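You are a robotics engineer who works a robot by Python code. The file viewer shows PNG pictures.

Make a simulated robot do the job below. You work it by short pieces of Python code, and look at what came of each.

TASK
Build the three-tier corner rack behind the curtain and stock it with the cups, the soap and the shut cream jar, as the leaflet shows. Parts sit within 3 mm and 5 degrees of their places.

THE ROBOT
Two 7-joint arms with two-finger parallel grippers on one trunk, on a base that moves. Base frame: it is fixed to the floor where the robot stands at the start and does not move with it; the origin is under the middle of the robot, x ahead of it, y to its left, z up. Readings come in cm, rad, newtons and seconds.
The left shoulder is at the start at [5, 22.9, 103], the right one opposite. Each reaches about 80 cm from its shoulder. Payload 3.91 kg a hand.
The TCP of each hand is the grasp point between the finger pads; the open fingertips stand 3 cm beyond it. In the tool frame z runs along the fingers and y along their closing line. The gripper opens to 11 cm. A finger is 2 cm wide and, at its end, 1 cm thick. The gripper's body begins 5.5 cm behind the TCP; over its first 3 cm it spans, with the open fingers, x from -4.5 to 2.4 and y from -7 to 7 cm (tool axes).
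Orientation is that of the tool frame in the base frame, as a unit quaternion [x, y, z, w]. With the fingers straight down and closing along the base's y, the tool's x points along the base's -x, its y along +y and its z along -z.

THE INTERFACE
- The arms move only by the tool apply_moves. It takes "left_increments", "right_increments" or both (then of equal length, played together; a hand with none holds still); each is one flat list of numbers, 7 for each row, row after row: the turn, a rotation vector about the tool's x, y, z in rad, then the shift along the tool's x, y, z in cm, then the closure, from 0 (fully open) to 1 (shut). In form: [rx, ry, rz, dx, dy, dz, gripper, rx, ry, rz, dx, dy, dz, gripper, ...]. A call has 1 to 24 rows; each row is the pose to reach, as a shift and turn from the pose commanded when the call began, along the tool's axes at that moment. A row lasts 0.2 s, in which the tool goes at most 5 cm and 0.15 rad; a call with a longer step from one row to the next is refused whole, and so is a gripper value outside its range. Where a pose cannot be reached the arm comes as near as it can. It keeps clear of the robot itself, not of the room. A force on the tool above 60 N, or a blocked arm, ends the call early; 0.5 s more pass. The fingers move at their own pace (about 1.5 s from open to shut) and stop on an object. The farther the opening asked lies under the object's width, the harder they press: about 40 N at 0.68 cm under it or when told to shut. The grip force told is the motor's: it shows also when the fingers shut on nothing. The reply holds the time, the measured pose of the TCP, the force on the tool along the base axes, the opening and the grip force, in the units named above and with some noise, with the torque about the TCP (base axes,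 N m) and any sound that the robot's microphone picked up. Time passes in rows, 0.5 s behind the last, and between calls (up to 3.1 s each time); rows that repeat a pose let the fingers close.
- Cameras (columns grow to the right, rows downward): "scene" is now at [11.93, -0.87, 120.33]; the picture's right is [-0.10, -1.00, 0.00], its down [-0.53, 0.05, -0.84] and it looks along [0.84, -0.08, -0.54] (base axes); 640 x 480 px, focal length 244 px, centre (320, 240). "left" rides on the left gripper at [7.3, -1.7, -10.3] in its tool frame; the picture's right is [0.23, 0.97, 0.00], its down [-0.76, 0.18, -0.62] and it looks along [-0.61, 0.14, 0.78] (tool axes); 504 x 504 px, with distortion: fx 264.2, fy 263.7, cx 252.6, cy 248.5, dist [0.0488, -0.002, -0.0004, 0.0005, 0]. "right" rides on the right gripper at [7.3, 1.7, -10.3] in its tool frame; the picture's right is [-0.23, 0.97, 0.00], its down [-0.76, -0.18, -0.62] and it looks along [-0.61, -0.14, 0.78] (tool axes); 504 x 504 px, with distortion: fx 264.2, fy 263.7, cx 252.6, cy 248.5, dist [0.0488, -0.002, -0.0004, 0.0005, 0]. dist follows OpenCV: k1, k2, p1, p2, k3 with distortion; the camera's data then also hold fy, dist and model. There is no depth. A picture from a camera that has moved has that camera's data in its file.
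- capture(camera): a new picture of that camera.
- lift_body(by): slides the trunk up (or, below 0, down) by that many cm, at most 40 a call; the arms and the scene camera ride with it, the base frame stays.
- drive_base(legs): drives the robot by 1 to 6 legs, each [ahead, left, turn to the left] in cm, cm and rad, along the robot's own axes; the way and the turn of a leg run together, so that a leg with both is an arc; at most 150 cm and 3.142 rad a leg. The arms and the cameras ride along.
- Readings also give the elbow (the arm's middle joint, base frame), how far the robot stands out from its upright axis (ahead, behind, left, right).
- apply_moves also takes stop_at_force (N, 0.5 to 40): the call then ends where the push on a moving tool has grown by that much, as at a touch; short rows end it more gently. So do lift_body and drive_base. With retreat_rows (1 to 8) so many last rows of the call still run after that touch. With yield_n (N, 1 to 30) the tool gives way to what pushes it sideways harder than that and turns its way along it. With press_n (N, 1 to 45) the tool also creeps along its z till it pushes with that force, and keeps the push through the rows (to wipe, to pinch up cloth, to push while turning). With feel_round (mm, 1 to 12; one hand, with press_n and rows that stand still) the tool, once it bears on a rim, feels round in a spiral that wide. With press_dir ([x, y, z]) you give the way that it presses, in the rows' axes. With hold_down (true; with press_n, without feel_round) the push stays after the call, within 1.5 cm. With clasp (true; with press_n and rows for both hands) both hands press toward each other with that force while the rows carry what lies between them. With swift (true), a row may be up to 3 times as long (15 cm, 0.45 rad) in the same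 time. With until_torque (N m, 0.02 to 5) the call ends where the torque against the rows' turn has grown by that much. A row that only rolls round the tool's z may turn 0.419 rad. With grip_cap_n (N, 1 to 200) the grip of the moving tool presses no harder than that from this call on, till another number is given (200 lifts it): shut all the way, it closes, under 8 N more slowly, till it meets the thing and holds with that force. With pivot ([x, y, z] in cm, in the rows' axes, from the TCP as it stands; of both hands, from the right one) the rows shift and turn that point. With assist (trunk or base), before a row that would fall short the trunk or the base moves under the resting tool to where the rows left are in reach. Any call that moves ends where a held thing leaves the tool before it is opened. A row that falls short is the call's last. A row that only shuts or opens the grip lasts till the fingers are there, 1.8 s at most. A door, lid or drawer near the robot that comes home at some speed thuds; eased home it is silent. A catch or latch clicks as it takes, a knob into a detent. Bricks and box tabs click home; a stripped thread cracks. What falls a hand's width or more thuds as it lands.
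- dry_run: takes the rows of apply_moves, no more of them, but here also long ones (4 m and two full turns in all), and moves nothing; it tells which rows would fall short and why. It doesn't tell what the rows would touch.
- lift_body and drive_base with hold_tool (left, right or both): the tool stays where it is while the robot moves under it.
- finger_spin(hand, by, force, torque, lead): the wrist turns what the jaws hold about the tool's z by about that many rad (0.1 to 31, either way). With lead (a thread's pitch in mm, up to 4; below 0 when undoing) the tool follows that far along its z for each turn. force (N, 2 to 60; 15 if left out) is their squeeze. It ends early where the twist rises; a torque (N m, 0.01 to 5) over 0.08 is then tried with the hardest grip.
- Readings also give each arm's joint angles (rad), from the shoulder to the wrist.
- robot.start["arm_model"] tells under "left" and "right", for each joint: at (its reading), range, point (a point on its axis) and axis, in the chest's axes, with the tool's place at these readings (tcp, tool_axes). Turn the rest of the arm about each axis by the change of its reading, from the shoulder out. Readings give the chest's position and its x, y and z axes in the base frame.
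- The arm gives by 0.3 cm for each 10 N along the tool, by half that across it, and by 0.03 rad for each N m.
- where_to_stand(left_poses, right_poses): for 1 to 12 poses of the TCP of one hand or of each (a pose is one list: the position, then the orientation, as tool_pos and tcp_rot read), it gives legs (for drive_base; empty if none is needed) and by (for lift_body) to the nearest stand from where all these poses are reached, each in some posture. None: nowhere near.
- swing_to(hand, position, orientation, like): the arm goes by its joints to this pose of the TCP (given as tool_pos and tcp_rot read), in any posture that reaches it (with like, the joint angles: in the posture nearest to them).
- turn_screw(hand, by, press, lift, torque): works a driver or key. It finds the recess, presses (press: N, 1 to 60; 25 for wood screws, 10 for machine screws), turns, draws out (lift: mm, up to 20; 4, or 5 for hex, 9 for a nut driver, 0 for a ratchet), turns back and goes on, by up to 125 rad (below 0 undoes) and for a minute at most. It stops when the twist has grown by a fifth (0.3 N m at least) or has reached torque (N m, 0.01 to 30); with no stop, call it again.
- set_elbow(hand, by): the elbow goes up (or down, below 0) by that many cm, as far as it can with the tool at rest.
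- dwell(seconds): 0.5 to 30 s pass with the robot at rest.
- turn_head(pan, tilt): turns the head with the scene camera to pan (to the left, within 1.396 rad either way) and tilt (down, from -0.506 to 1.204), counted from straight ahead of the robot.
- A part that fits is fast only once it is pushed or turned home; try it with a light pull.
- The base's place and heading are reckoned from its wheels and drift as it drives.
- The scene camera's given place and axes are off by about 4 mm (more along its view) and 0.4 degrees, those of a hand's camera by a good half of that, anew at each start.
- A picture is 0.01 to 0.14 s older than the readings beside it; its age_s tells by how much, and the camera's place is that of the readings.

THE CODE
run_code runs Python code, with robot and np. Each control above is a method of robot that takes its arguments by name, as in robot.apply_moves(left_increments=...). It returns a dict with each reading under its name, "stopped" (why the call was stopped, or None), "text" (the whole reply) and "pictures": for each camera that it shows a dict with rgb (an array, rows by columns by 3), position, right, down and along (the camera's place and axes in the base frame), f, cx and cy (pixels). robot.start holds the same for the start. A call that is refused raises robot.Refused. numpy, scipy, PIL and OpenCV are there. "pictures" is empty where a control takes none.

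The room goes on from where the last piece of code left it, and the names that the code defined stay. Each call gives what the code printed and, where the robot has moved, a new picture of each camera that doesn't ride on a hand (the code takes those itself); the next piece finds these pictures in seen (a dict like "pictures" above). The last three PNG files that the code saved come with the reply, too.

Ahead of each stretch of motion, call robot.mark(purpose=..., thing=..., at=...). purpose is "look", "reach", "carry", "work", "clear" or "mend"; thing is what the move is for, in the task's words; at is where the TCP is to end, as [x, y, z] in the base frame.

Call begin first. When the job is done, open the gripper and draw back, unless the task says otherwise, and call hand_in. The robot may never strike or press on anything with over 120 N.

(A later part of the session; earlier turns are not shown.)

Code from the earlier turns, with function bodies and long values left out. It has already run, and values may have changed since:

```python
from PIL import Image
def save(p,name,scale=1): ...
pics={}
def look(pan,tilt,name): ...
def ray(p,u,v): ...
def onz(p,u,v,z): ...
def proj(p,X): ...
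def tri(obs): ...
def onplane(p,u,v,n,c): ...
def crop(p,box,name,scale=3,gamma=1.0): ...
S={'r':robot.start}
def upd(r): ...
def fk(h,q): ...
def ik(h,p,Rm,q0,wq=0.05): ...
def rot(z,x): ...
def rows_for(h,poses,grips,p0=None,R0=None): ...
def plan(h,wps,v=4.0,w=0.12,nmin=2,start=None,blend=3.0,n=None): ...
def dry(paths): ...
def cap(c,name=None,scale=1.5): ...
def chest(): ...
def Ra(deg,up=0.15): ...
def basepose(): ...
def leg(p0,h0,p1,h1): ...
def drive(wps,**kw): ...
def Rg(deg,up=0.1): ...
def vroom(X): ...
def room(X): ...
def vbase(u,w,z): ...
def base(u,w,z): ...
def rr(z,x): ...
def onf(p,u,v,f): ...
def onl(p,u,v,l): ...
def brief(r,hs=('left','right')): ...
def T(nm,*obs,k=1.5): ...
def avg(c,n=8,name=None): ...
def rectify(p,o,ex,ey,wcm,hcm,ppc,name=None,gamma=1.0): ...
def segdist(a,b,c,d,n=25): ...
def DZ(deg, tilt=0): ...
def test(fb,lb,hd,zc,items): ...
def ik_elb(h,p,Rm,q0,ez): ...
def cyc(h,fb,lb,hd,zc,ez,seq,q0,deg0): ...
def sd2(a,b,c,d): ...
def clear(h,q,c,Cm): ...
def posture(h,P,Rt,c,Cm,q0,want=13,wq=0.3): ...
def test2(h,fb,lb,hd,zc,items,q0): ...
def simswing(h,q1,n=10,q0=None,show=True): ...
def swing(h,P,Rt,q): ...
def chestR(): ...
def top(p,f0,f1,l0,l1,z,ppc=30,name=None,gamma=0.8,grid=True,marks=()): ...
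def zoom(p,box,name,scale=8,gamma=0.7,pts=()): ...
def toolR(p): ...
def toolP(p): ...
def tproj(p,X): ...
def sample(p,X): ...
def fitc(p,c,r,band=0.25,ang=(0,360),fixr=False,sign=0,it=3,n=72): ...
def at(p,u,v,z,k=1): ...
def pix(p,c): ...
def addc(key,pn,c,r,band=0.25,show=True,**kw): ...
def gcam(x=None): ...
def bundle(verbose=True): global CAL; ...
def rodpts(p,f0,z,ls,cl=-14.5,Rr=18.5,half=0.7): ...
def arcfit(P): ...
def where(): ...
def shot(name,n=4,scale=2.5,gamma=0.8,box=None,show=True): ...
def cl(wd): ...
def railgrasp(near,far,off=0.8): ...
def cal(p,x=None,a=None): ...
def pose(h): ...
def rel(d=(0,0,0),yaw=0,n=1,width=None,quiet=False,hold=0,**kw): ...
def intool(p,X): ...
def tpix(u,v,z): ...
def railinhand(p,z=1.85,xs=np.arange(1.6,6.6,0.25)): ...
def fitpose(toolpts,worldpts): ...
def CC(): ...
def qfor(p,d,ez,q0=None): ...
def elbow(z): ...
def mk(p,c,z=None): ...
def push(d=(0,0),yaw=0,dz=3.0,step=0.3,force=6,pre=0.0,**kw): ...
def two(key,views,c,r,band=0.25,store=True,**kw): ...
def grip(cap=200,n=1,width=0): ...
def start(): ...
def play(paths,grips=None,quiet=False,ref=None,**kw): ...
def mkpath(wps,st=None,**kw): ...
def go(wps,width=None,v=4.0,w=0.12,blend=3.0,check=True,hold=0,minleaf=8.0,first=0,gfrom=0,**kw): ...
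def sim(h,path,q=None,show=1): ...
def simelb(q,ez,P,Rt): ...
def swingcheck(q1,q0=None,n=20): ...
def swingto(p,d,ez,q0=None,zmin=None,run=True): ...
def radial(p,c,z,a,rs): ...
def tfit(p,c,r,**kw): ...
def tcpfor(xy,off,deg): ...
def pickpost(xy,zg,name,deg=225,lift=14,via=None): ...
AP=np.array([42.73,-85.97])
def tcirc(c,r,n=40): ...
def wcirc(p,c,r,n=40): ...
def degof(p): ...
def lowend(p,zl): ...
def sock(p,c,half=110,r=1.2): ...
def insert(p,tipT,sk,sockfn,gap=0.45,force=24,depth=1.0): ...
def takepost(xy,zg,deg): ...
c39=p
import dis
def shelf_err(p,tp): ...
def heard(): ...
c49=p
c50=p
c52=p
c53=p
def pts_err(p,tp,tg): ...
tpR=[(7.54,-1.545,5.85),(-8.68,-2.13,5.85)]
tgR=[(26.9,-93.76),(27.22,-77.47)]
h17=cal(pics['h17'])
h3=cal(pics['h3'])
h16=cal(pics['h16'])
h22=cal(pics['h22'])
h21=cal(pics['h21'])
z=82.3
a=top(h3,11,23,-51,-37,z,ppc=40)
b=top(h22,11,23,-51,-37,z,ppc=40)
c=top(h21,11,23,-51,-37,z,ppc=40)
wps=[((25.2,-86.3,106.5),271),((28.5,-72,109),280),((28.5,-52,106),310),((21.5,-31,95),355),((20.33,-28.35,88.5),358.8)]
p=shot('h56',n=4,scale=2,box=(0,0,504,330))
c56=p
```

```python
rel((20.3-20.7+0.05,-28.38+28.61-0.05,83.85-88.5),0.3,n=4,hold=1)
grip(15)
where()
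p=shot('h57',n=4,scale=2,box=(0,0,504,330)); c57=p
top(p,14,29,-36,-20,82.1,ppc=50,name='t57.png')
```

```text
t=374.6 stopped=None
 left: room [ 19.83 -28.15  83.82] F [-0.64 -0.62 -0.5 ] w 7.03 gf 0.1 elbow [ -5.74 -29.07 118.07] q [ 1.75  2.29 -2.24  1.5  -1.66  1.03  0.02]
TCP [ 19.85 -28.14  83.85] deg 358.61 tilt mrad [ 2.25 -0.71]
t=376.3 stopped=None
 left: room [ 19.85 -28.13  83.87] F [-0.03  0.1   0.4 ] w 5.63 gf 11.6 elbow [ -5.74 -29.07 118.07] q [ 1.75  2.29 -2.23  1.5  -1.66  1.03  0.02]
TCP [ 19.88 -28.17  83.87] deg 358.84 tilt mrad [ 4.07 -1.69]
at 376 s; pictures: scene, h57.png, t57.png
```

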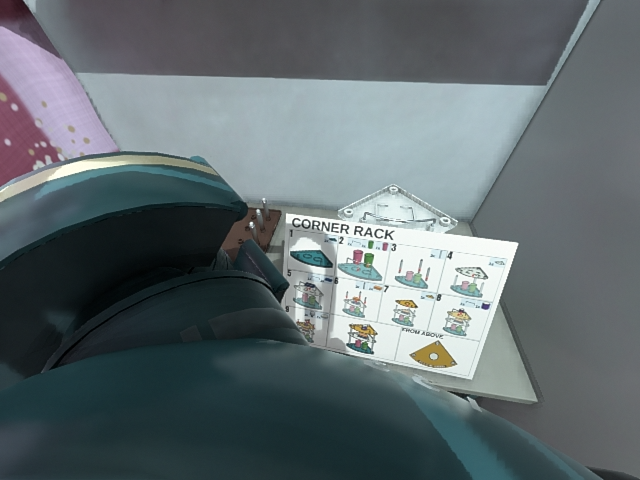

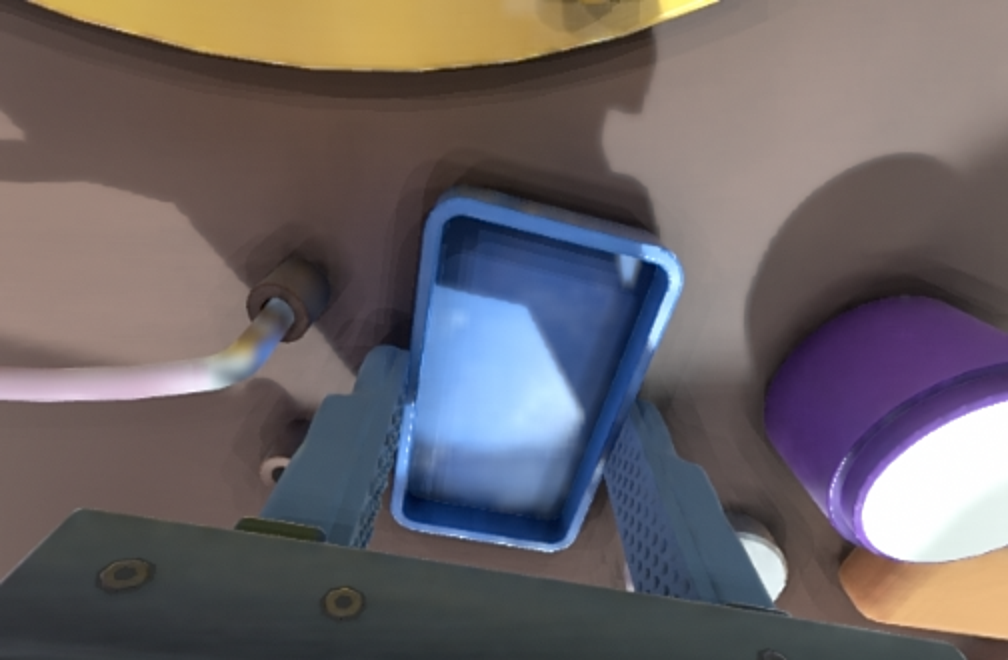

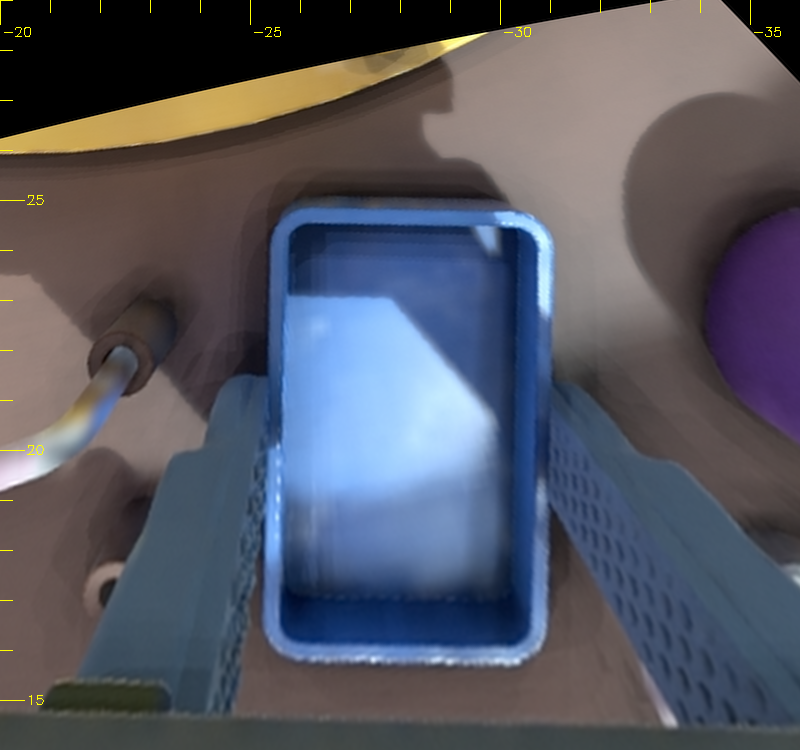

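```python
dishT=intool(c57,np.array([20.28,-28.17,80.45])); print(dishT)
a=top(c49,28,38,-92,-79,96.45,ppc=60); b=top(c53,28,38,-92,-79,96.45,ppc=60)
Image.fromarray(np.hstack([a,b])).save('ribs.png')
robot.mark(purpose='carry',thing='soap dish',at=list(base(32.8,-85.4,99.3)))
wps=[((20,-28.3,90),358.8),((22,-33,97),350),((30,-52,106),310),((32,-76,107),275),((32.78,-85.45,104),268.83),((32.78,-85.45,101.3),268.83)]
S['cmd']=None
print(sim('left',mkpath(wps,v=4.0),show=3))
```

```text
[ 0.39 -0.01  3.42]
sim 0 [ 19.92 -28.21  85.84] elb [ -6.55 -28.83 119.19] q [ 1.71  2.31 -2.16  1.54 -1.66  1.07  0.03] e0.00 leaf 30.4 least 30.4
sim 3 [ 21.8  -32.54  96.04] elb [ -7.   -28.56 122.7 ] q [ 1.56  2.32 -1.82  1.75 -1.61  1.32  0.05] e0.00 leaf 29.0 least 29.0
sim 6 [ 25.71 -41.82 101.18] elb [ -1.54 -29.5  123.27] q [ 1.54  2.15 -1.65  1.87 -1.58  1.47 -0.01] e0.00 leaf 23.7 least 23.7
sim 9 [ 29.65 -51.54 105.59] elb [  6.24 -32.74 123.09] q [ 1.57  1.87 -1.51  1.85 -1.56  1.62 -0.11] e0.00 leaf 21.9 least 21.9
sim 12 [ 30.93 -63.11 106.46] elb [ 13.55 -38.69 123.1 ] q [ 1.58  1.57 -1.5   1.82 -1.55  1.65 -0.14] e0.00 leaf 19.2 least 19.2
sim 15 [ 31.9  -74.86 106.85] elb [ 19.24 -47.71 123.25] q [ 1.58  1.22 -1.5   1.65 -1.56  1.66 -0.25] e0.00 leaf 17.6 least 17.6
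sim 18 [ 32.77 -85.38 103.22] elb [ 21.5  -57.51 122.12] q [ 1.53  0.9  -1.53  1.38 -1.6   1.58 -0.34] e0.00 leaf 14.5 least 14.5
sim 19 [ 32.78 -85.45 101.3 ] elb [ 21.47 -57.61 121.42] q [ 1.49  0.89 -1.54  1.38 -1.61  1.54 -0.34] e0.00 leaf 13.8 least 13.8
[ 1.49  0.89 -1.54  1.38 -1.61  1.54 -0.34]
at 376 s; pictures: ribs.png
```

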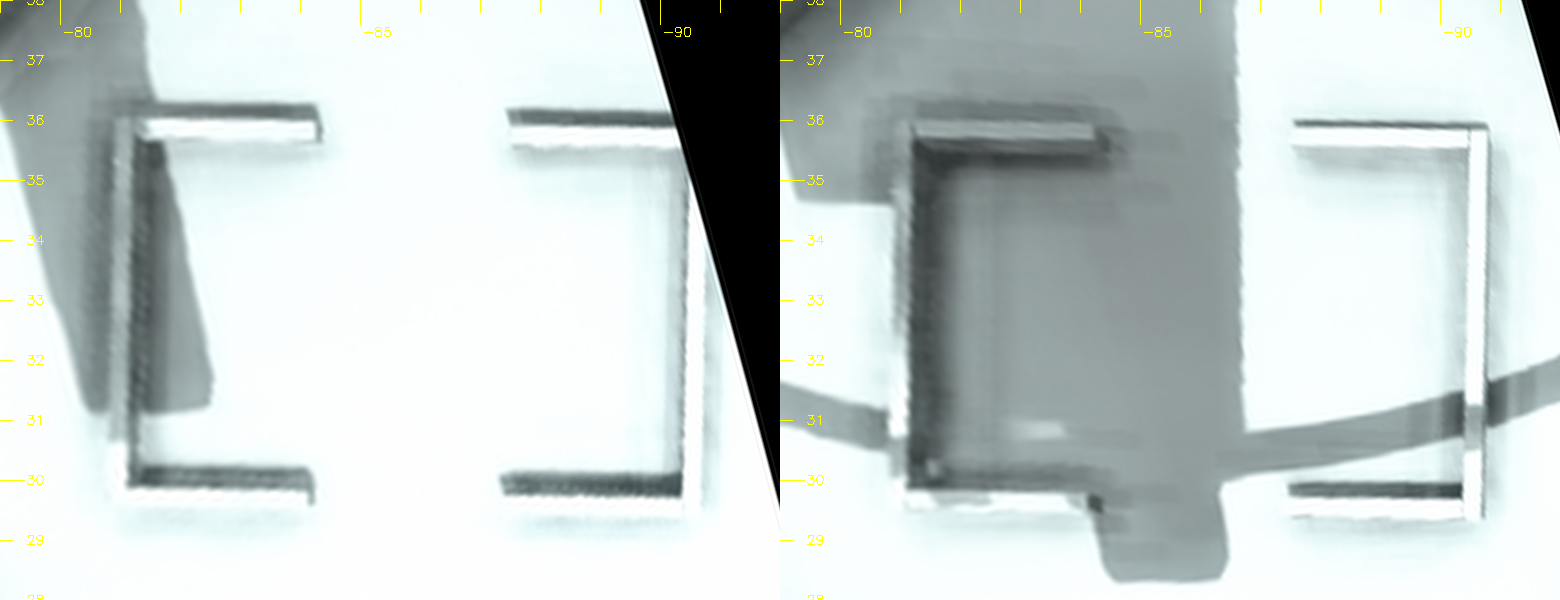

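```python
wps=[((20,-28.3,90),358.8),((22,-33,97),350),((30,-52,106),310),((32,-76,107),275),((32.72,-85.42,104),268.83),((32.72,-85.42,101.0),268.83)]
go(wps,v=4.0,hold=1)
p=shot('h58',n=6,scale=2,box=(0,0,504,330)); c58=p
zt=room(p['P'])[2]
a=top(p,27,39,-93,-78,96.45,ppc=55); b=top(p,27,39,-93,-78,zt-3.42+1.65,ppc=55)
Image.fromarray(np.hstack([a,b])).save('ribs.png')
tpD=[(0.39+4.5,-0.01,3.42),(0.39-4.5,-0.01,3.42)]; tgD=[(32.72-0.092,-85.81-4.5),(32.72+0.092,-85.81+4.5)]
d,yw,z_=pts_err(p,tpD,tgD)
```

```text
sim 19 [ 32.72 -85.42 101.  ] elb [ 21.47 -57.57 121.31] q [ 1.49  0.9  -1.54  1.38 -1.61  1.53 -0.34] e0.00 leaf 13.8 least 13.8
t=380.9 stopped=None
 left: room [ 33.32 -85.27 100.8 ] F [ 0.35  0.22 -0.9 ] w 5.63 gf 11.8 elbow [ 21.33 -57.65 120.71] q [ 1.46  0.89 -1.5   1.35 -1.63  1.54 -0.36]
TCP [ 33.39 -85.25 100.7 ] deg 268.75 tilt mrad [ 0.65 -0.7 ]
pts [[33.3, -90.14, 97.28], [33.49, -81.14, 97.27]] err [[-0.67, -0.17], [-0.68, -0.17]] yaw 0.07 shift [-0.67 -0.17]
at 381 s; pictures: scene, h58.png, ribs.png
```

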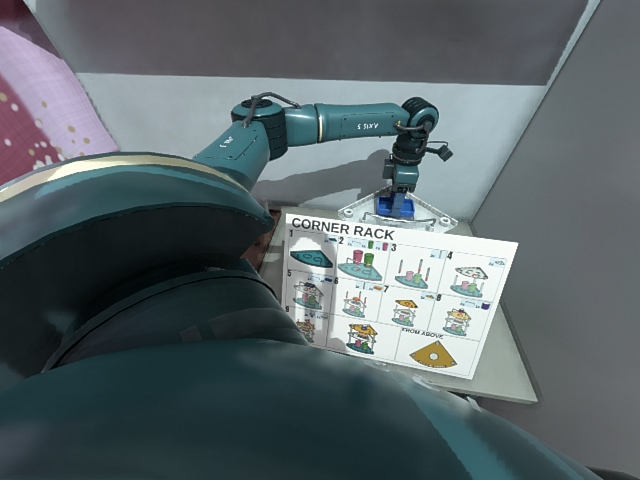

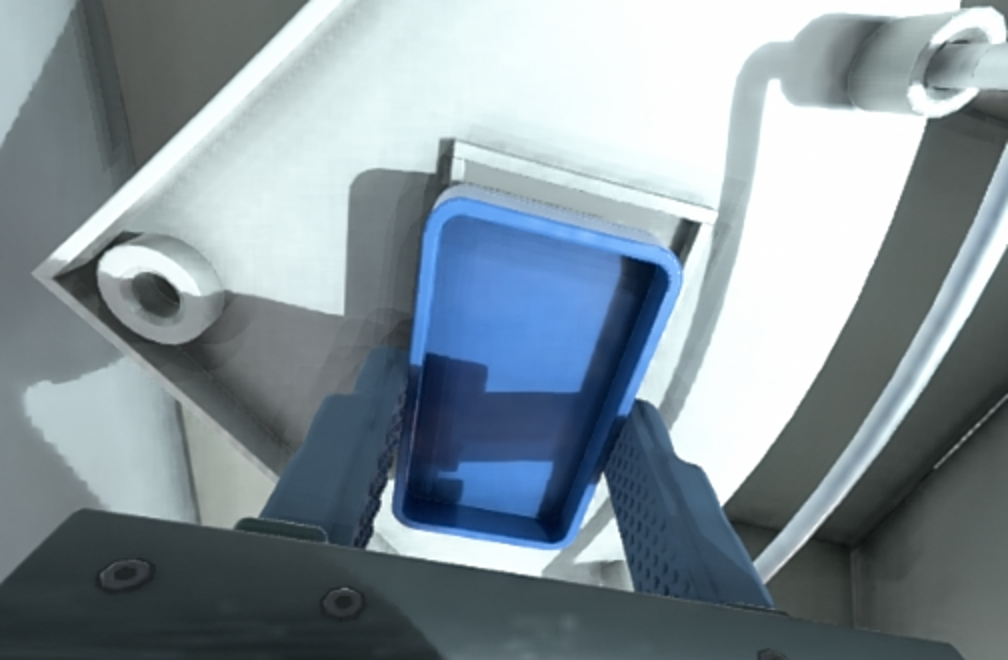

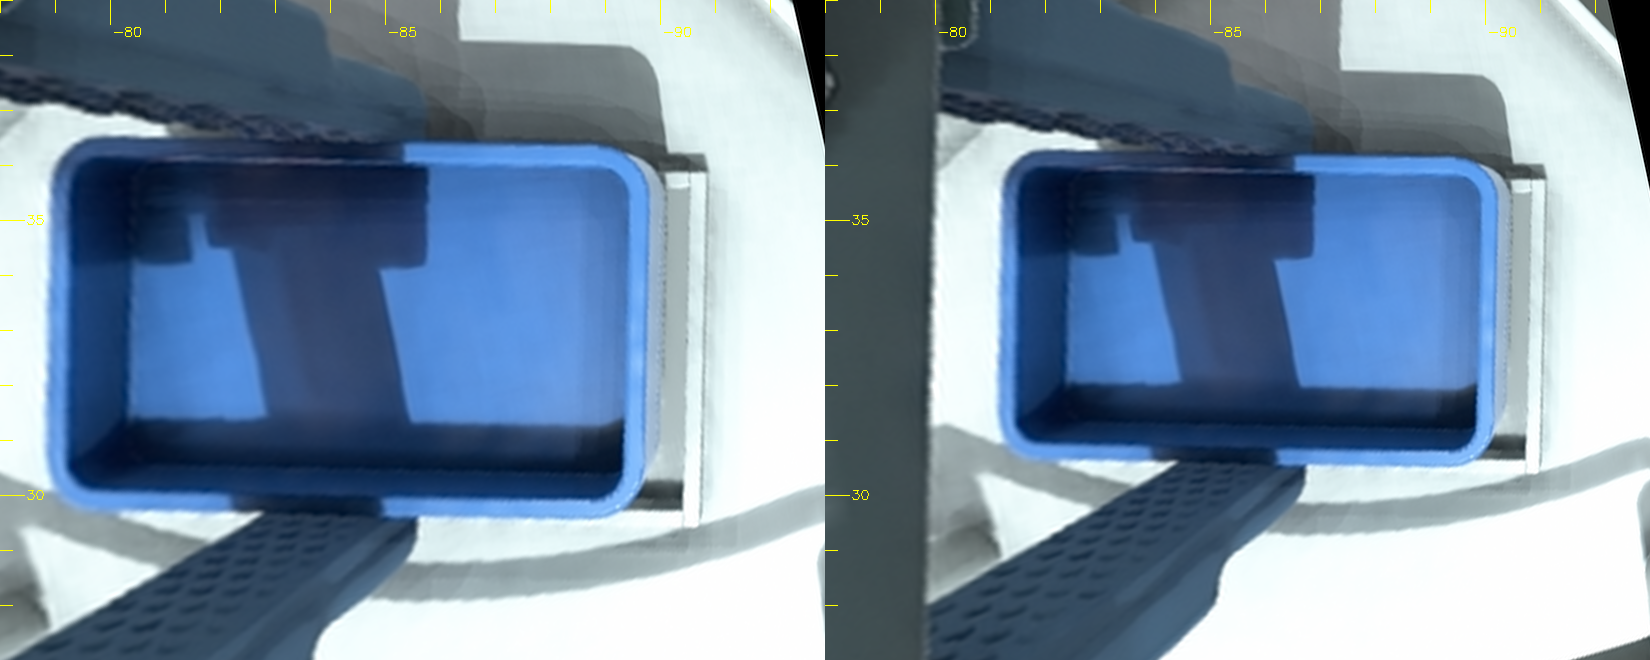

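```python
tgD=[(32.74-0.092,-85.84-4.5),(32.74+0.092,-85.84+4.5)]
d,yw,z_=pts_err(p,tpD,tgD)
rel((d[0]*0.85,d[1]*0.7,-0.45),yw,n=2,hold=1)
p=shot('h59',n=6,show=False); c59=p
zt=room(p['P'])[2]
a=top(p,27,39,-93,-78,96.45,ppc=55); b=top(p,27,39,-93,-78,zt-3.42+1.65,ppc=55)
Image.fromarray(np.hstack([a,b])).save('ribs.png')
d,yw,z_=pts_err(p,tpD,tgD)
print(fitc(p,(*AP,97.1),1.2,band=0.25),fitc(c58,(*AP,97.1),1.2,band=0.25))
```

```text
pts [[33.3, -90.14, 97.28], [33.49, -81.14, 97.27]] err [[-0.65, -0.2], [-0.66, -0.2]] yaw 0.07 shift [-0.65 -0.2 ]
t=382.3 stopped=None
 left: room [ 32.78 -85.49 100.44] F [ 0.12 -0.7  -0.6 ] w 5.63 gf 12.5 elbow [ 21.68 -57.49 120.71] q [ 1.45  0.89 -1.5   1.37 -1.64  1.53 -0.34]
TCP [ 32.8  -85.47 100.39] deg 268.77 tilt mrad [-0.43 -0.58]
pts [[32.71, -90.36, 96.98], [32.9, -81.37, 96.97]] err [[-0.06, 0.02], [-0.07, 0.03]] yaw 0.06 shift [-0.06  0.02]
(array([ 42.74, -86.08,  97.1 ]), np.float64(1.212033727318436), 0.006759640101639999) (array([ 42.75, -86.06,  97.1 ]), np.float64(1.2061180302273147), 0.007500677208350262)
at 382 s; pictures: scene, ribs.png
```

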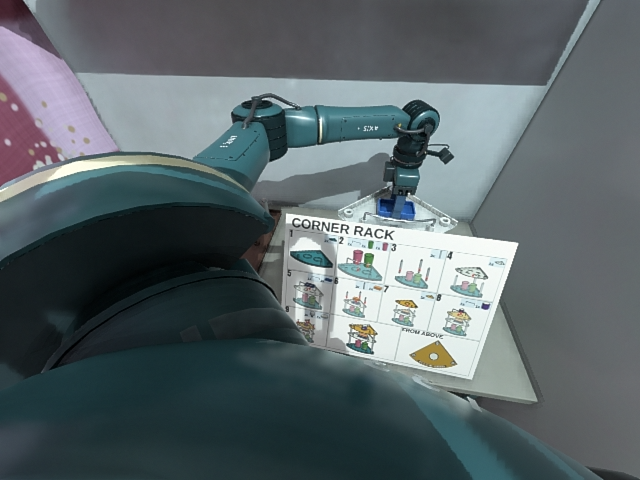

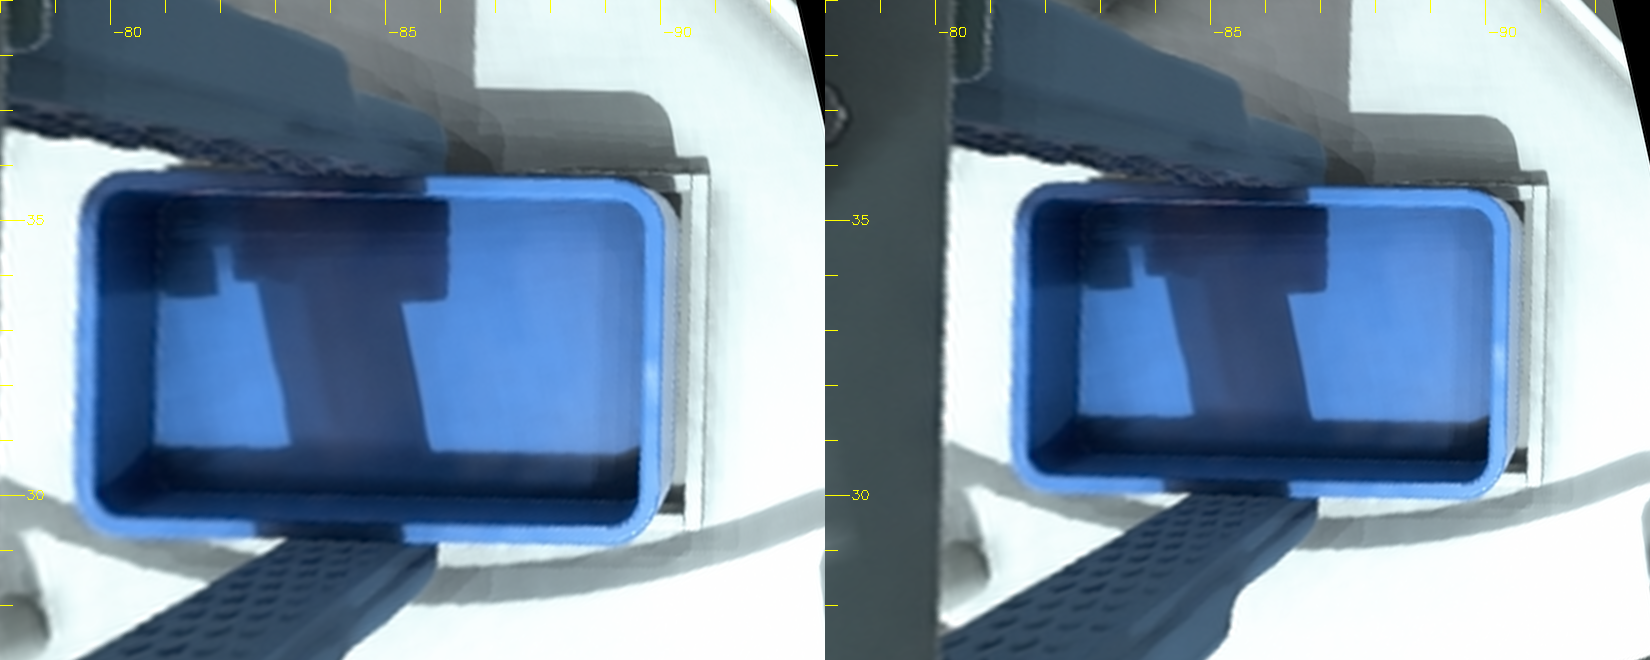

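```python
push((-0.08,0.02),0.05,dz=1.6,step=0.2,force=3,pre=0.2); heard()
p=shot('h60',n=4,scale=2,box=(0,0,504,330)); c60=p
d,yw,z_=pts_err(p,tpD,tgD)
```

```text
t=383.9 stopped=stopped in row 5 (left hand): the force on the tool changed by as much as was asked; the commanded pose now lies on the row's line, as far along as the tool got
 left: room [ 32.5  -85.58  99.62] F [ 0.09 -0.29  1.1 ] w 5.63 gf 12.2 elbow [ 21.32 -57.73 120.37] q [ 1.44  0.89 -1.5   1.38 -1.64  1.52 -0.34]
TCP [ 32.54 -85.55  99.6 ] deg 268.80 tilt mrad [-1.98 -2.69]
torque [-0.01 -0.01 -0.02]
HEARD: []
pts [[32.44, -90.45, 96.2], [32.63, -81.45, 96.17]] err [[0.21, 0.11], [0.21, 0.11]] yaw 0.03 shift [0.21 0.11]
at 384 s; pictures: scene, h60.png
```

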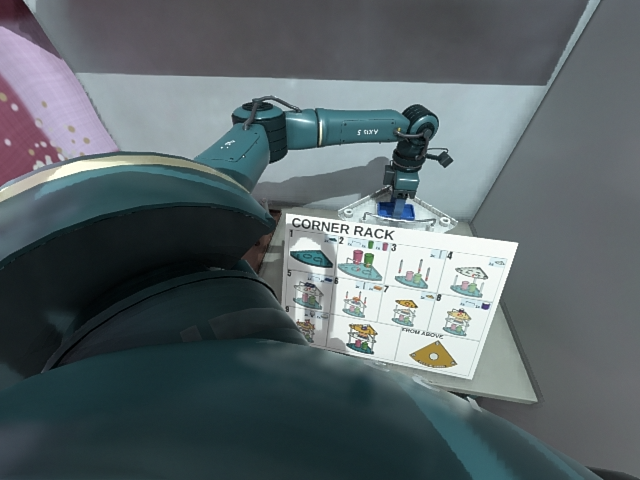

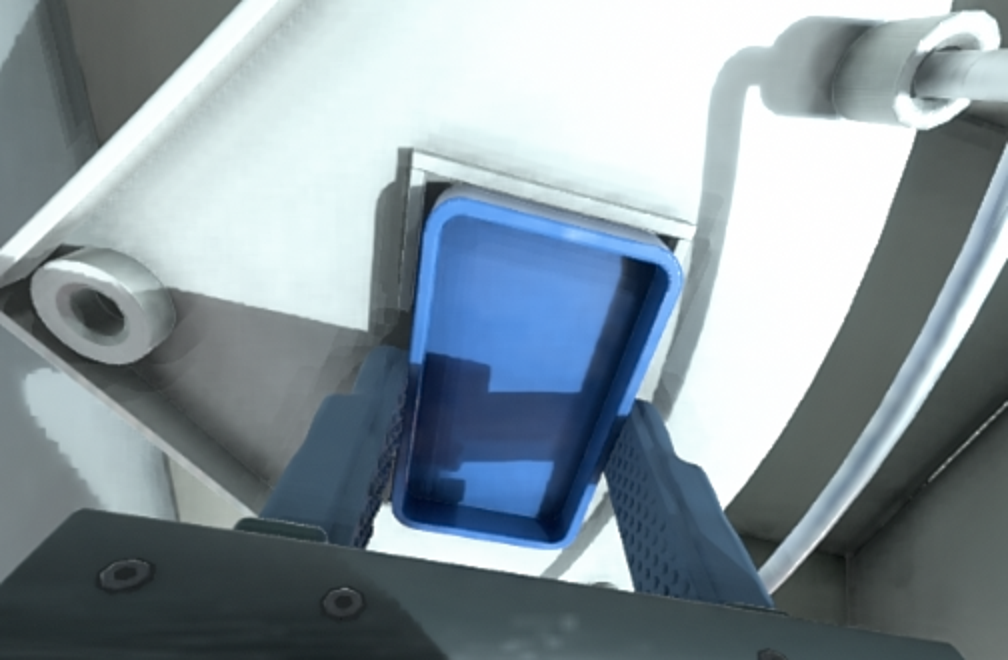

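```python
zt=room(p['P'])[2]
a=top(p,28,38,-93,-86,96.45,ppc=90); b=top(p,28,38,-93,-86,zt-3.42+1.65,ppc=90)
Image.fromarray(np.hstack([a,b])).save('ribs.png')
zoom(p,(190,60,360,170),'z60.png',scale=7,gamma=0.9)
```

```text
at 384 s; pictures: ribs.png, z60.png
```

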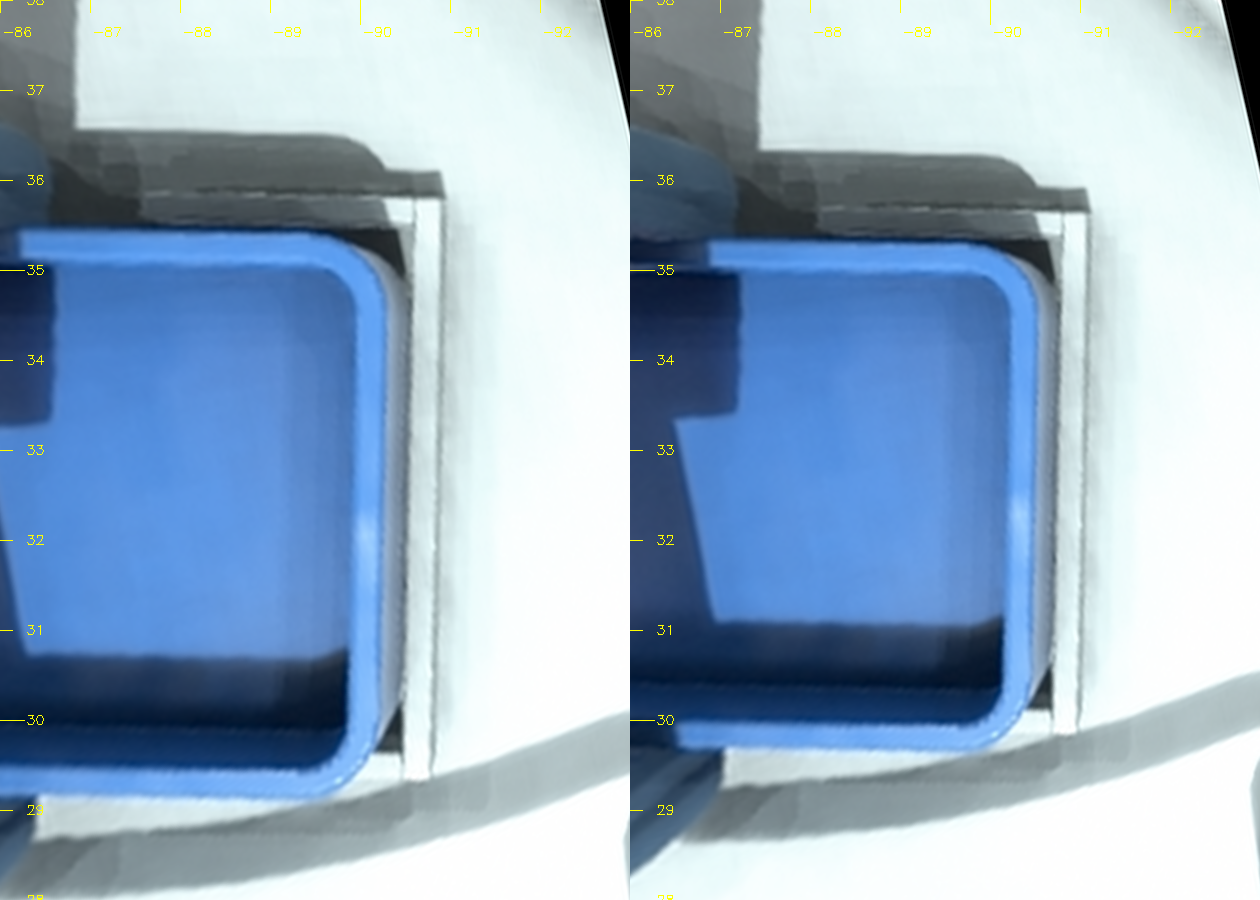

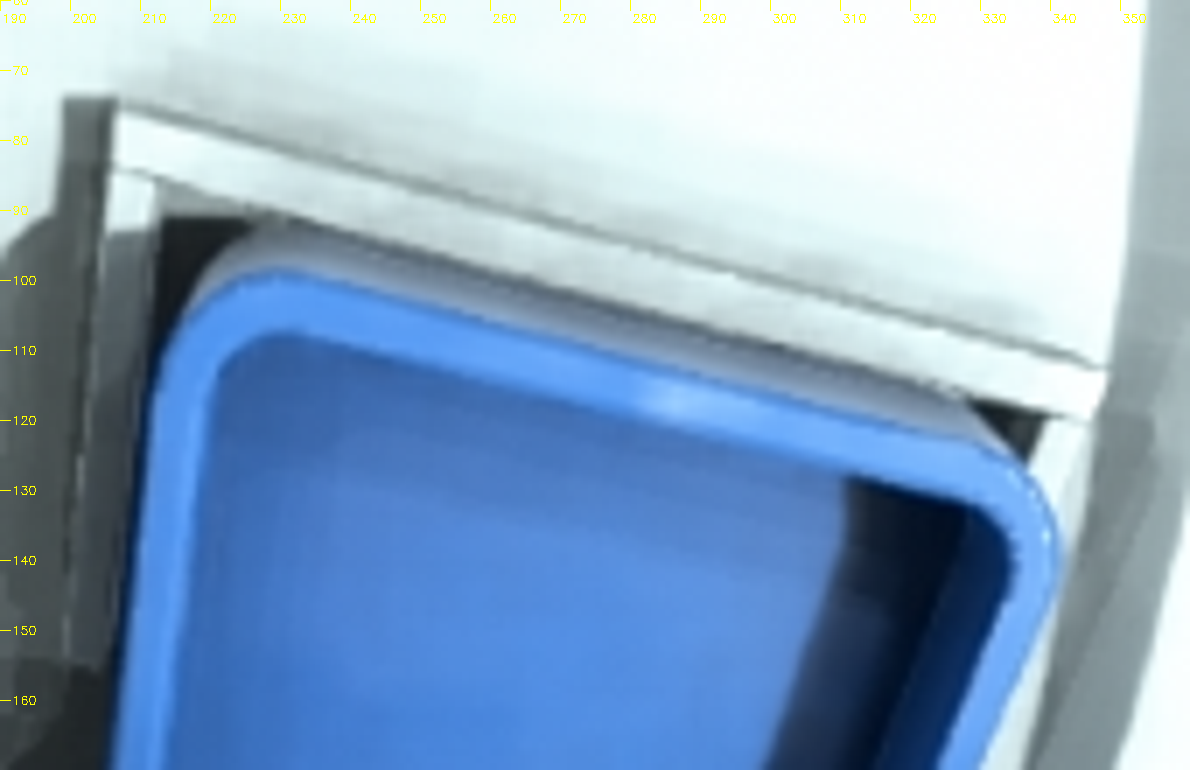

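```python
push((0.14,0.08),0,dz=0.8,step=0.15,force=4,pre=0.0); heard()
p=shot('h61',n=4,show=False); c61=p
d,yw,z_=pts_err(p,tpD,tgD)
zoom(p,(190,60,360,170),'z61.png',scale=7,gamma=0.9)
```

```text
t=385.3 stopped=stopped in row 5 (left hand): the force on the tool changed by as much as was asked; the commanded pose now lies on the row's line, as far along as the tool got
 left: room [ 32.69 -85.24  99.62] F [ 0.85 -0.04 -0.9 ] w 5.63 gf 12.0 elbow [ 21.24 -57.58 120.53] q [ 1.44  0.9  -1.5   1.38 -1.64  1.52 -0.34]
TCP [ 32.71 -85.3   99.59] deg 268.98 tilt mrad [-1.37 -1.1 ]
torque [-0.02  0.02 -0.02]
HEARD: []
pts [[32.63, -90.19, 96.17], [32.79, -81.19, 96.16]] err [[0.02, -0.15], [0.05, -0.15]] yaw -0.15 shift [ 0.04 -0.15]
at 385 s; pictures: scene, z61.png
```

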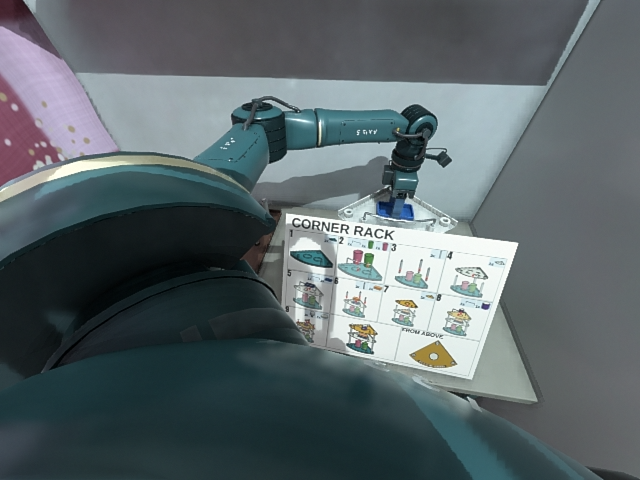

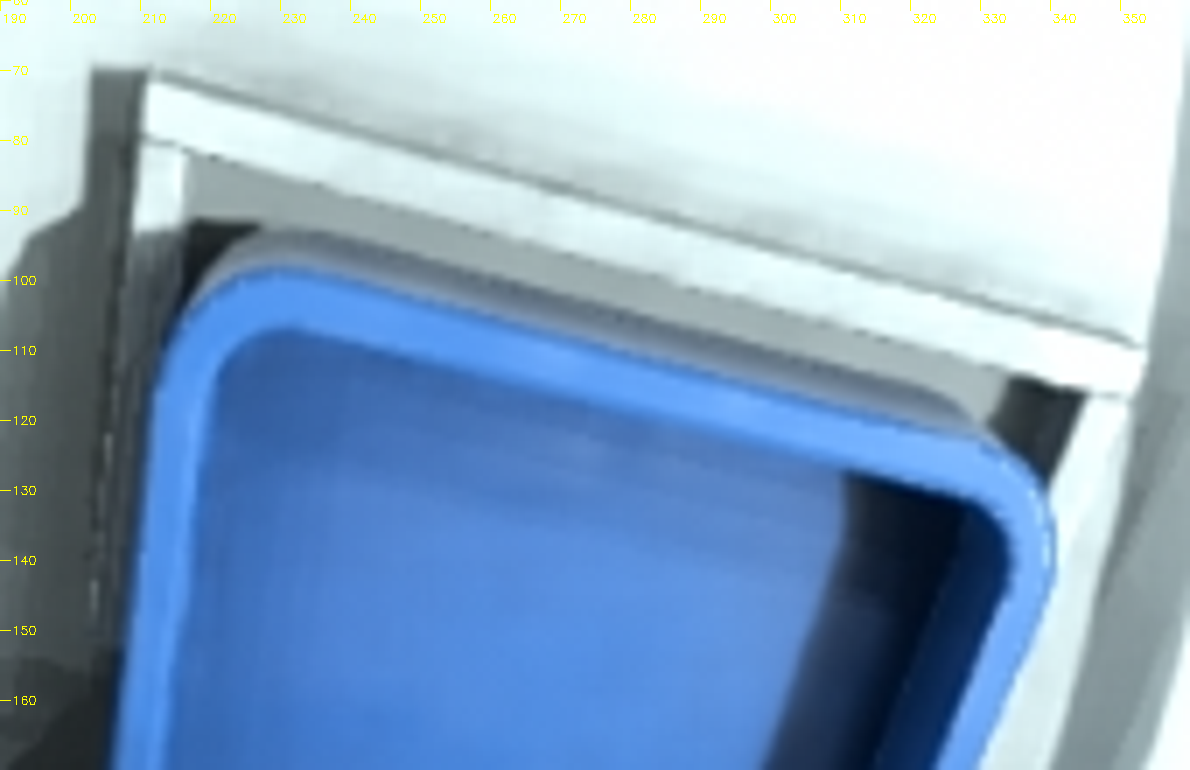

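```python
import cv2
def sweep(pa,pb,f0,f1,l0,l1,zs,ppc=30,sig=1.5):
    out=[]
    for z in zs:
        g=[]
        for q_ in (pa,pb):
            a=top(q_,f0,f1,l0,l1,z,ppc=ppc,grid=False).astype(np.float32).mean(2)
            a=np.log(a+5); a=cv2.GaussianBlur(a,(0,0),sig)
            g.append(np.stack([cv2.Sobel(a,cv2.CV_32F,1,0),cv2.Sobel(a,cv2.CV_32F,0,1)]))
        out.append((g[0]*g[1]).sum()/np.sqrt((g[0]**2).sum()*(g[1]**2).sum()))
    out=np.array(out); return round(zs[out.argmax()],2),round(float(out.max()),2)
zs=np.arange(79.6,81.4,0.05)
a=top(c50,18,28,-26,-14,80.45,ppc=40); b=top(c56,18,28,-26,-14,80.45,ppc=40); c=top(c57,18,28,-26,-14,80.45,ppc=40)
Image.fromarray(np.hstack([a,b,c])).save('sw.png')
a=top(c39,19,31,-42,-30,80.45,ppc=40); b=top(c56,19,31,-42,-30,80.45,ppc=40); c=top(h17,19,31,-42,-30,80.45,ppc=40)
Image.fromarray(np.hstack([a,b,c])).save('sw2.png')
print(sweep(c50,c56,22.5,24.5,-21,-16,zs),sweep(c52,c56,22.5,24.5,-21,-16,zs),sweep(c39,c56,24,28.5,-38,-32.5,zs),sweep(c39,c57,24,28.5,-38,-32.5,zs))
```

```text
(np.float64(80.6), 0.89) (np.float64(80.3), 0.9) (np.float64(80.6), 0.2) (np.float64(80.7), 0.24)
at 385 s; pictures: sw.png, sw2.png
```

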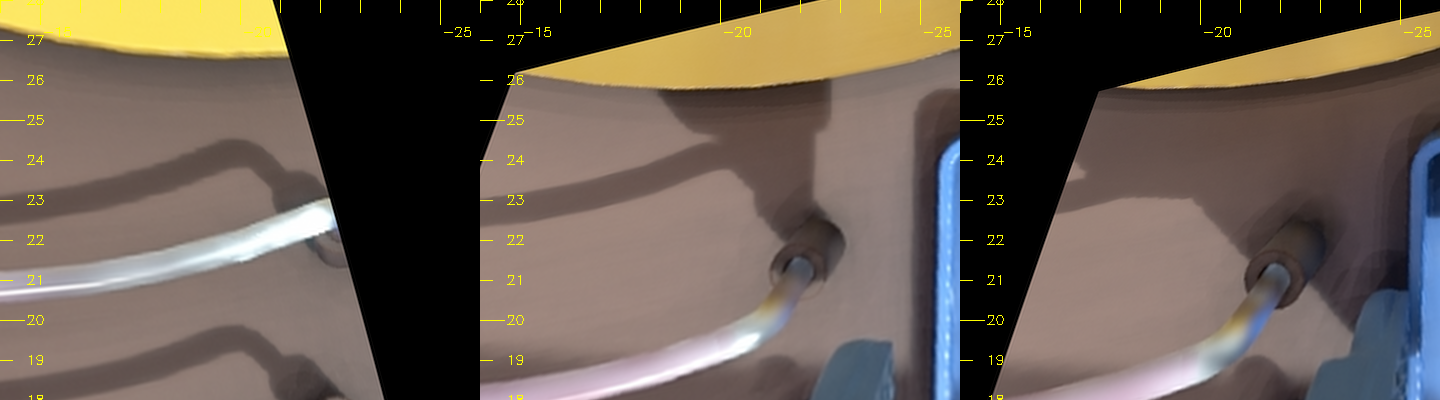

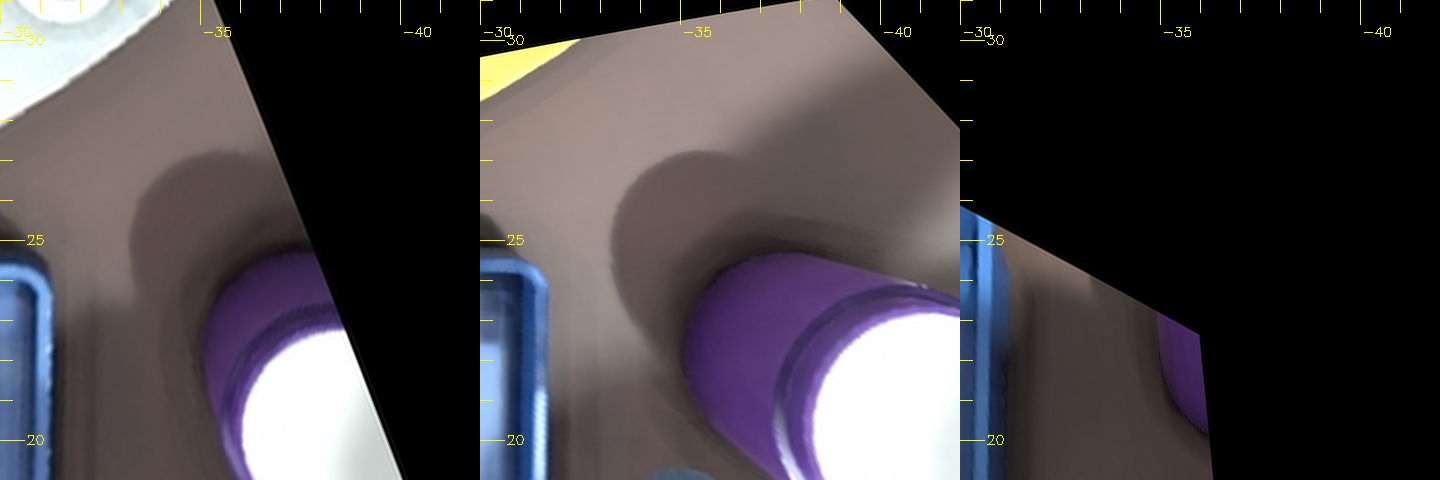

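```python
push((0.0,-0.07),-0.1,dz=0.8,step=0.15,force=6,pre=0.0); heard()
p=shot('h62',n=4,show=False); c62=p
d,yw,z_=pts_err(p,tpD,tgD)
zoom(p,(190,60,360,170),'z61.png',scale=7,gamma=0.9)
a=top(p,24,38,-94,-85,95.9,ppc=60); Image.fromarray(a).save('t62.png')
```

```text
t=387.0 stopped=stopped in row 6 (left hand): the force on the tool changed by as much as was asked; the commanded pose now lies on the row's line, as far along as the tool got
 left: room [ 32.71 -85.39  99.71] F [-0.6  -0.09  0.2 ] w 5.63 gf 12.0 elbow [ 21.46 -57.8  120.23] q [ 1.44  0.89 -1.5   1.37 -1.65  1.52 -0.34]
TCP [ 32.75 -85.39  99.58] deg 269.02 tilt mrad [-1.05  1.34]
torque [ 0.03  0.03 -0.05]
HEARD: []
pts [[32.67, -90.28, 96.15], [32.82, -81.28, 96.16]] err [[-0.02, -0.06], [0.01, -0.06]] yaw -0.19 shift [-0.   -0.06]
at 387 s; pictures: scene, z61.png, t62.png
```

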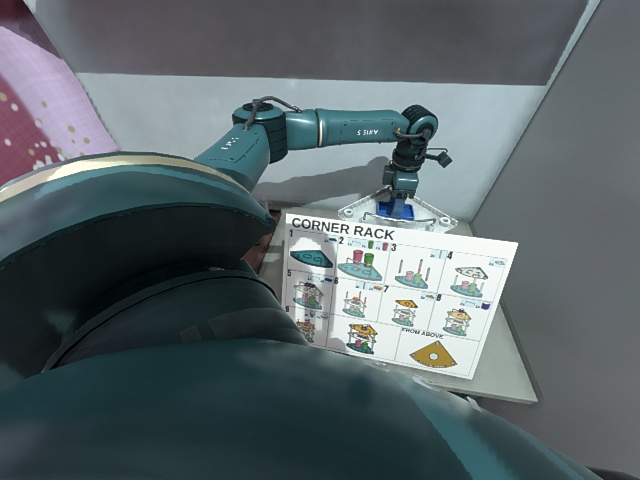

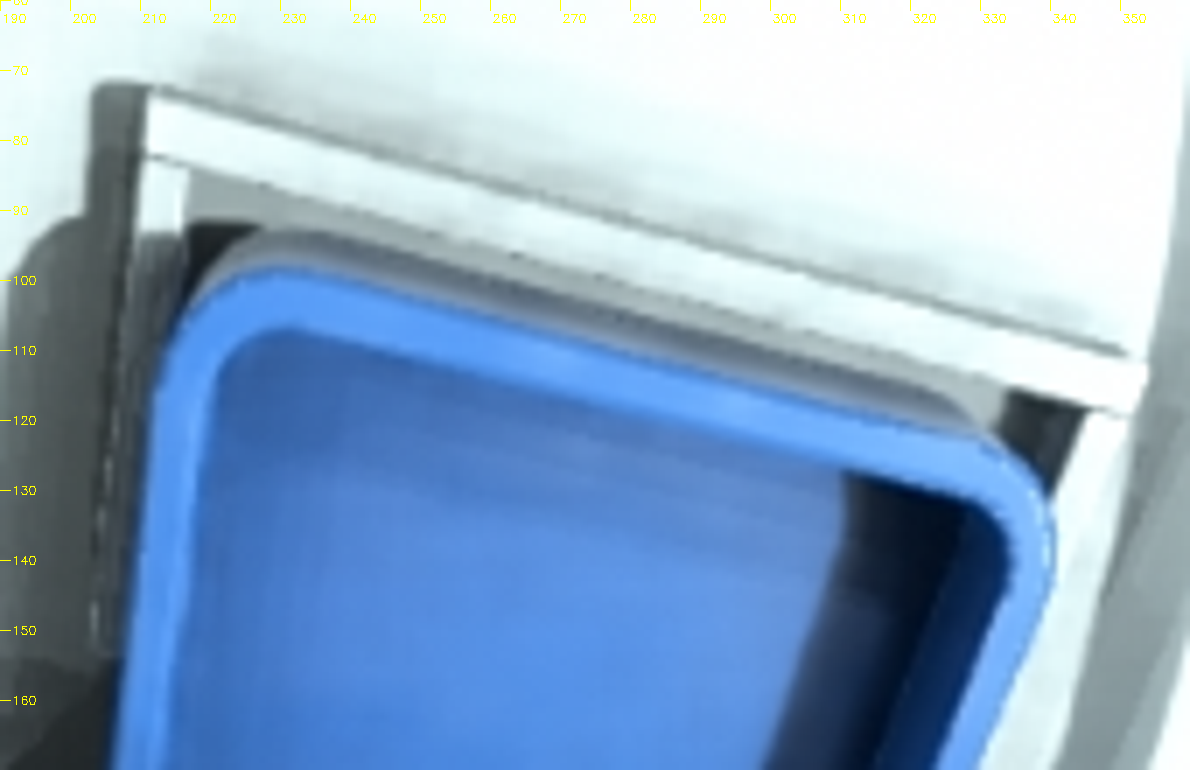

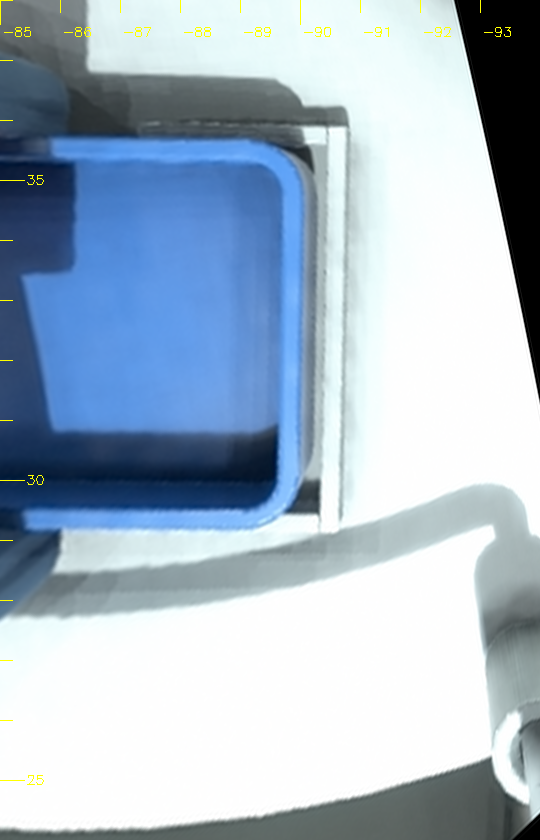

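```python
def brief_dis(fn):
    out=[]
    for i in dis.get_instructions(fn):
        if i.opname in ('RESUME','PUSH_NULL','POP_TOP','CACHE','NOP','COPY_FREE_VARS','MAKE_CELL','TO_BOOL','NOT_TAKEN'): continue
        a=i.argrepr.replace(' + NULL|self','').replace(' + NULL','')
        o=i.opname
        if o.startswith('LOAD_ATTR'): out.append('.'+a)
        elif o.startswith('LOAD'): out.append(a if a else str(i.arg))
        elif o.startswith('STORE'): out.append('->'+a+';')
        elif o.startswith('CALL'): out.append(f'call{i.arg}')
        elif o=='BINARY_OP' or o=='COMPARE_OP': out.append(a)
        else: out.append(o.lower()+(str(i.arg) if i.arg is not None else ''))
    print(fn.__name__,':',' '.join(out)); print()
for fn in (takepost,lowend,sock,insert,push): brief_dis(fn)
```

```text
takepost : go build_list0 xy list_extend1 zg 5 + list_append1 call6 deg build_tuple2 build_list0 xy list_extend1 zg list_append1 call6 deg build_tuple2 build_list2 3 1 ('v', 'hold') call3 ->r; np .array xy call1 room pose 'left' call1 0 binary_subscr call1 None 2 binary_slice - ->d; np .linalg .norm d call1 0.1 bool(>) pop_jump_if_false22 rel d 0 binary_subscr d 1 binary_subscr 0 build_tuple3 0 2 200 ('width', 'hold', 'grip_cap_n') call4 ->r; jump_forward11 grip 200 call1 ->r; 1.3 r 'left_gripper_width' binary_subscr swap2 copy2 bool(<) pop_jump_if_false7 1.6 bool(<) pop_jump_if_true5 None raise_varargs1 None raise_varargs1 room pose 'left' call1 0 binary_subscr call1 return_value

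lowend : degof p call1 ->d; np .array 0 0 zl build_list3 call1 ->c; (0.35, 0.2) get_iter for_iter26 ->b; tfit p, c 0.78 b, d 80 - d 80 + build_tuple2 True ('band', 'ang', 'fixr') call6 unpack_sequence3 ->c, r_; ->e; jump_backward28 end_for c e build_tuple2 return_value

sock : degof p call1 ->d; np .array c float call2 ->c; (0.3, 0.15) get_iter for_iter24 ->b; fitc p, c r, b d, half - d, half + build_tuple2 True ('ang', 'fixr') call6 unpack_sequence3 ->c, r_; ->e; jump_backward26 end_for c e build_tuple2 return_value

insert : room p 'P' binary_subscr p 'R' binary_subscr .apply tipT call1 + call1 ->tip, sk; tip - ->d; rel d 0 binary_subscr d 1 binary_subscr d 2 binary_subscr gap + build_tuple3 max 1 int np .ceil abs d 2 binary_subscr gap + call1 1.2 / call1 call1 call2 1 True ('n', 'hold', 'quiet') call4 ->r; shot nm call0 2 False ('n', 'show') call3 ->p, sockfn; p, sk call2 unpack_sequence2 ->sk2, e; room p 'P' binary_subscr p 'R' binary_subscr .apply tipT call1 + call1 ->tip, sk2; tip - ->d; print 'mouth' sk2 'e %.3f' e % 'left' d call5 np .linalg .norm d None 2 binary_slice call1 0.45 bool(>) pop_jump_if_false12 print 'large offset' call1 return_const14 push d 0 binary_subscr d 1 binary_subscr build_tuple2 d 2 binary_subscr unary_negative depth + 1.5 + 0.25 force 0.05 ('dz', 'step', 'force', 'pre') call5 ->r; shot nm call0 2 False ('n', 'show') call3 ->p; room p 'P' binary_subscr p 'R' binary_subscr .apply tipT call1 + call1 ->tip; print 'tip depth %.2f' sk 2 binary_subscr tip 2 binary_subscr - % call1 p return_value

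push : pose 'left' call1 unpack_sequence2 ->P, Rt; R .from_euler 'z' np .radians yaw call1 call2 Rt * ->R1, P; vbase d 0 binary_subscr d 1 binary_subscr pre unary_negative call3 + ->P1; int np .ceil dz, pre - step / call1 call1 ->n; np .any d call1 pop_jump_if_true14 yaw pop_jump_if_true7 pre pop_jump_if_false4 P1, R1 build_tuple2 build_list1 jump_forward1 build_list0 range n call1 get_iter i swap2 build_list0 swap2 get_iter for_iter27 ->i, P1; Z dz, pre - * i 1 + * n / - R1 build_tuple2 list_append2 jump_backward29 end_for swap2 ->i; + ->tgt; play 'left' tgt build_map1 build_tuple1 'stop_at_force' force build_map1 kw dict_merge1 call1 ->r; where call0 print 'torque' vroom r 'left_ft_torque' binary_subscr call1 call2 r return_value swap2 swap2 ->i; reraise0
at 387 s; pictures: none, as the robot has not moved
```

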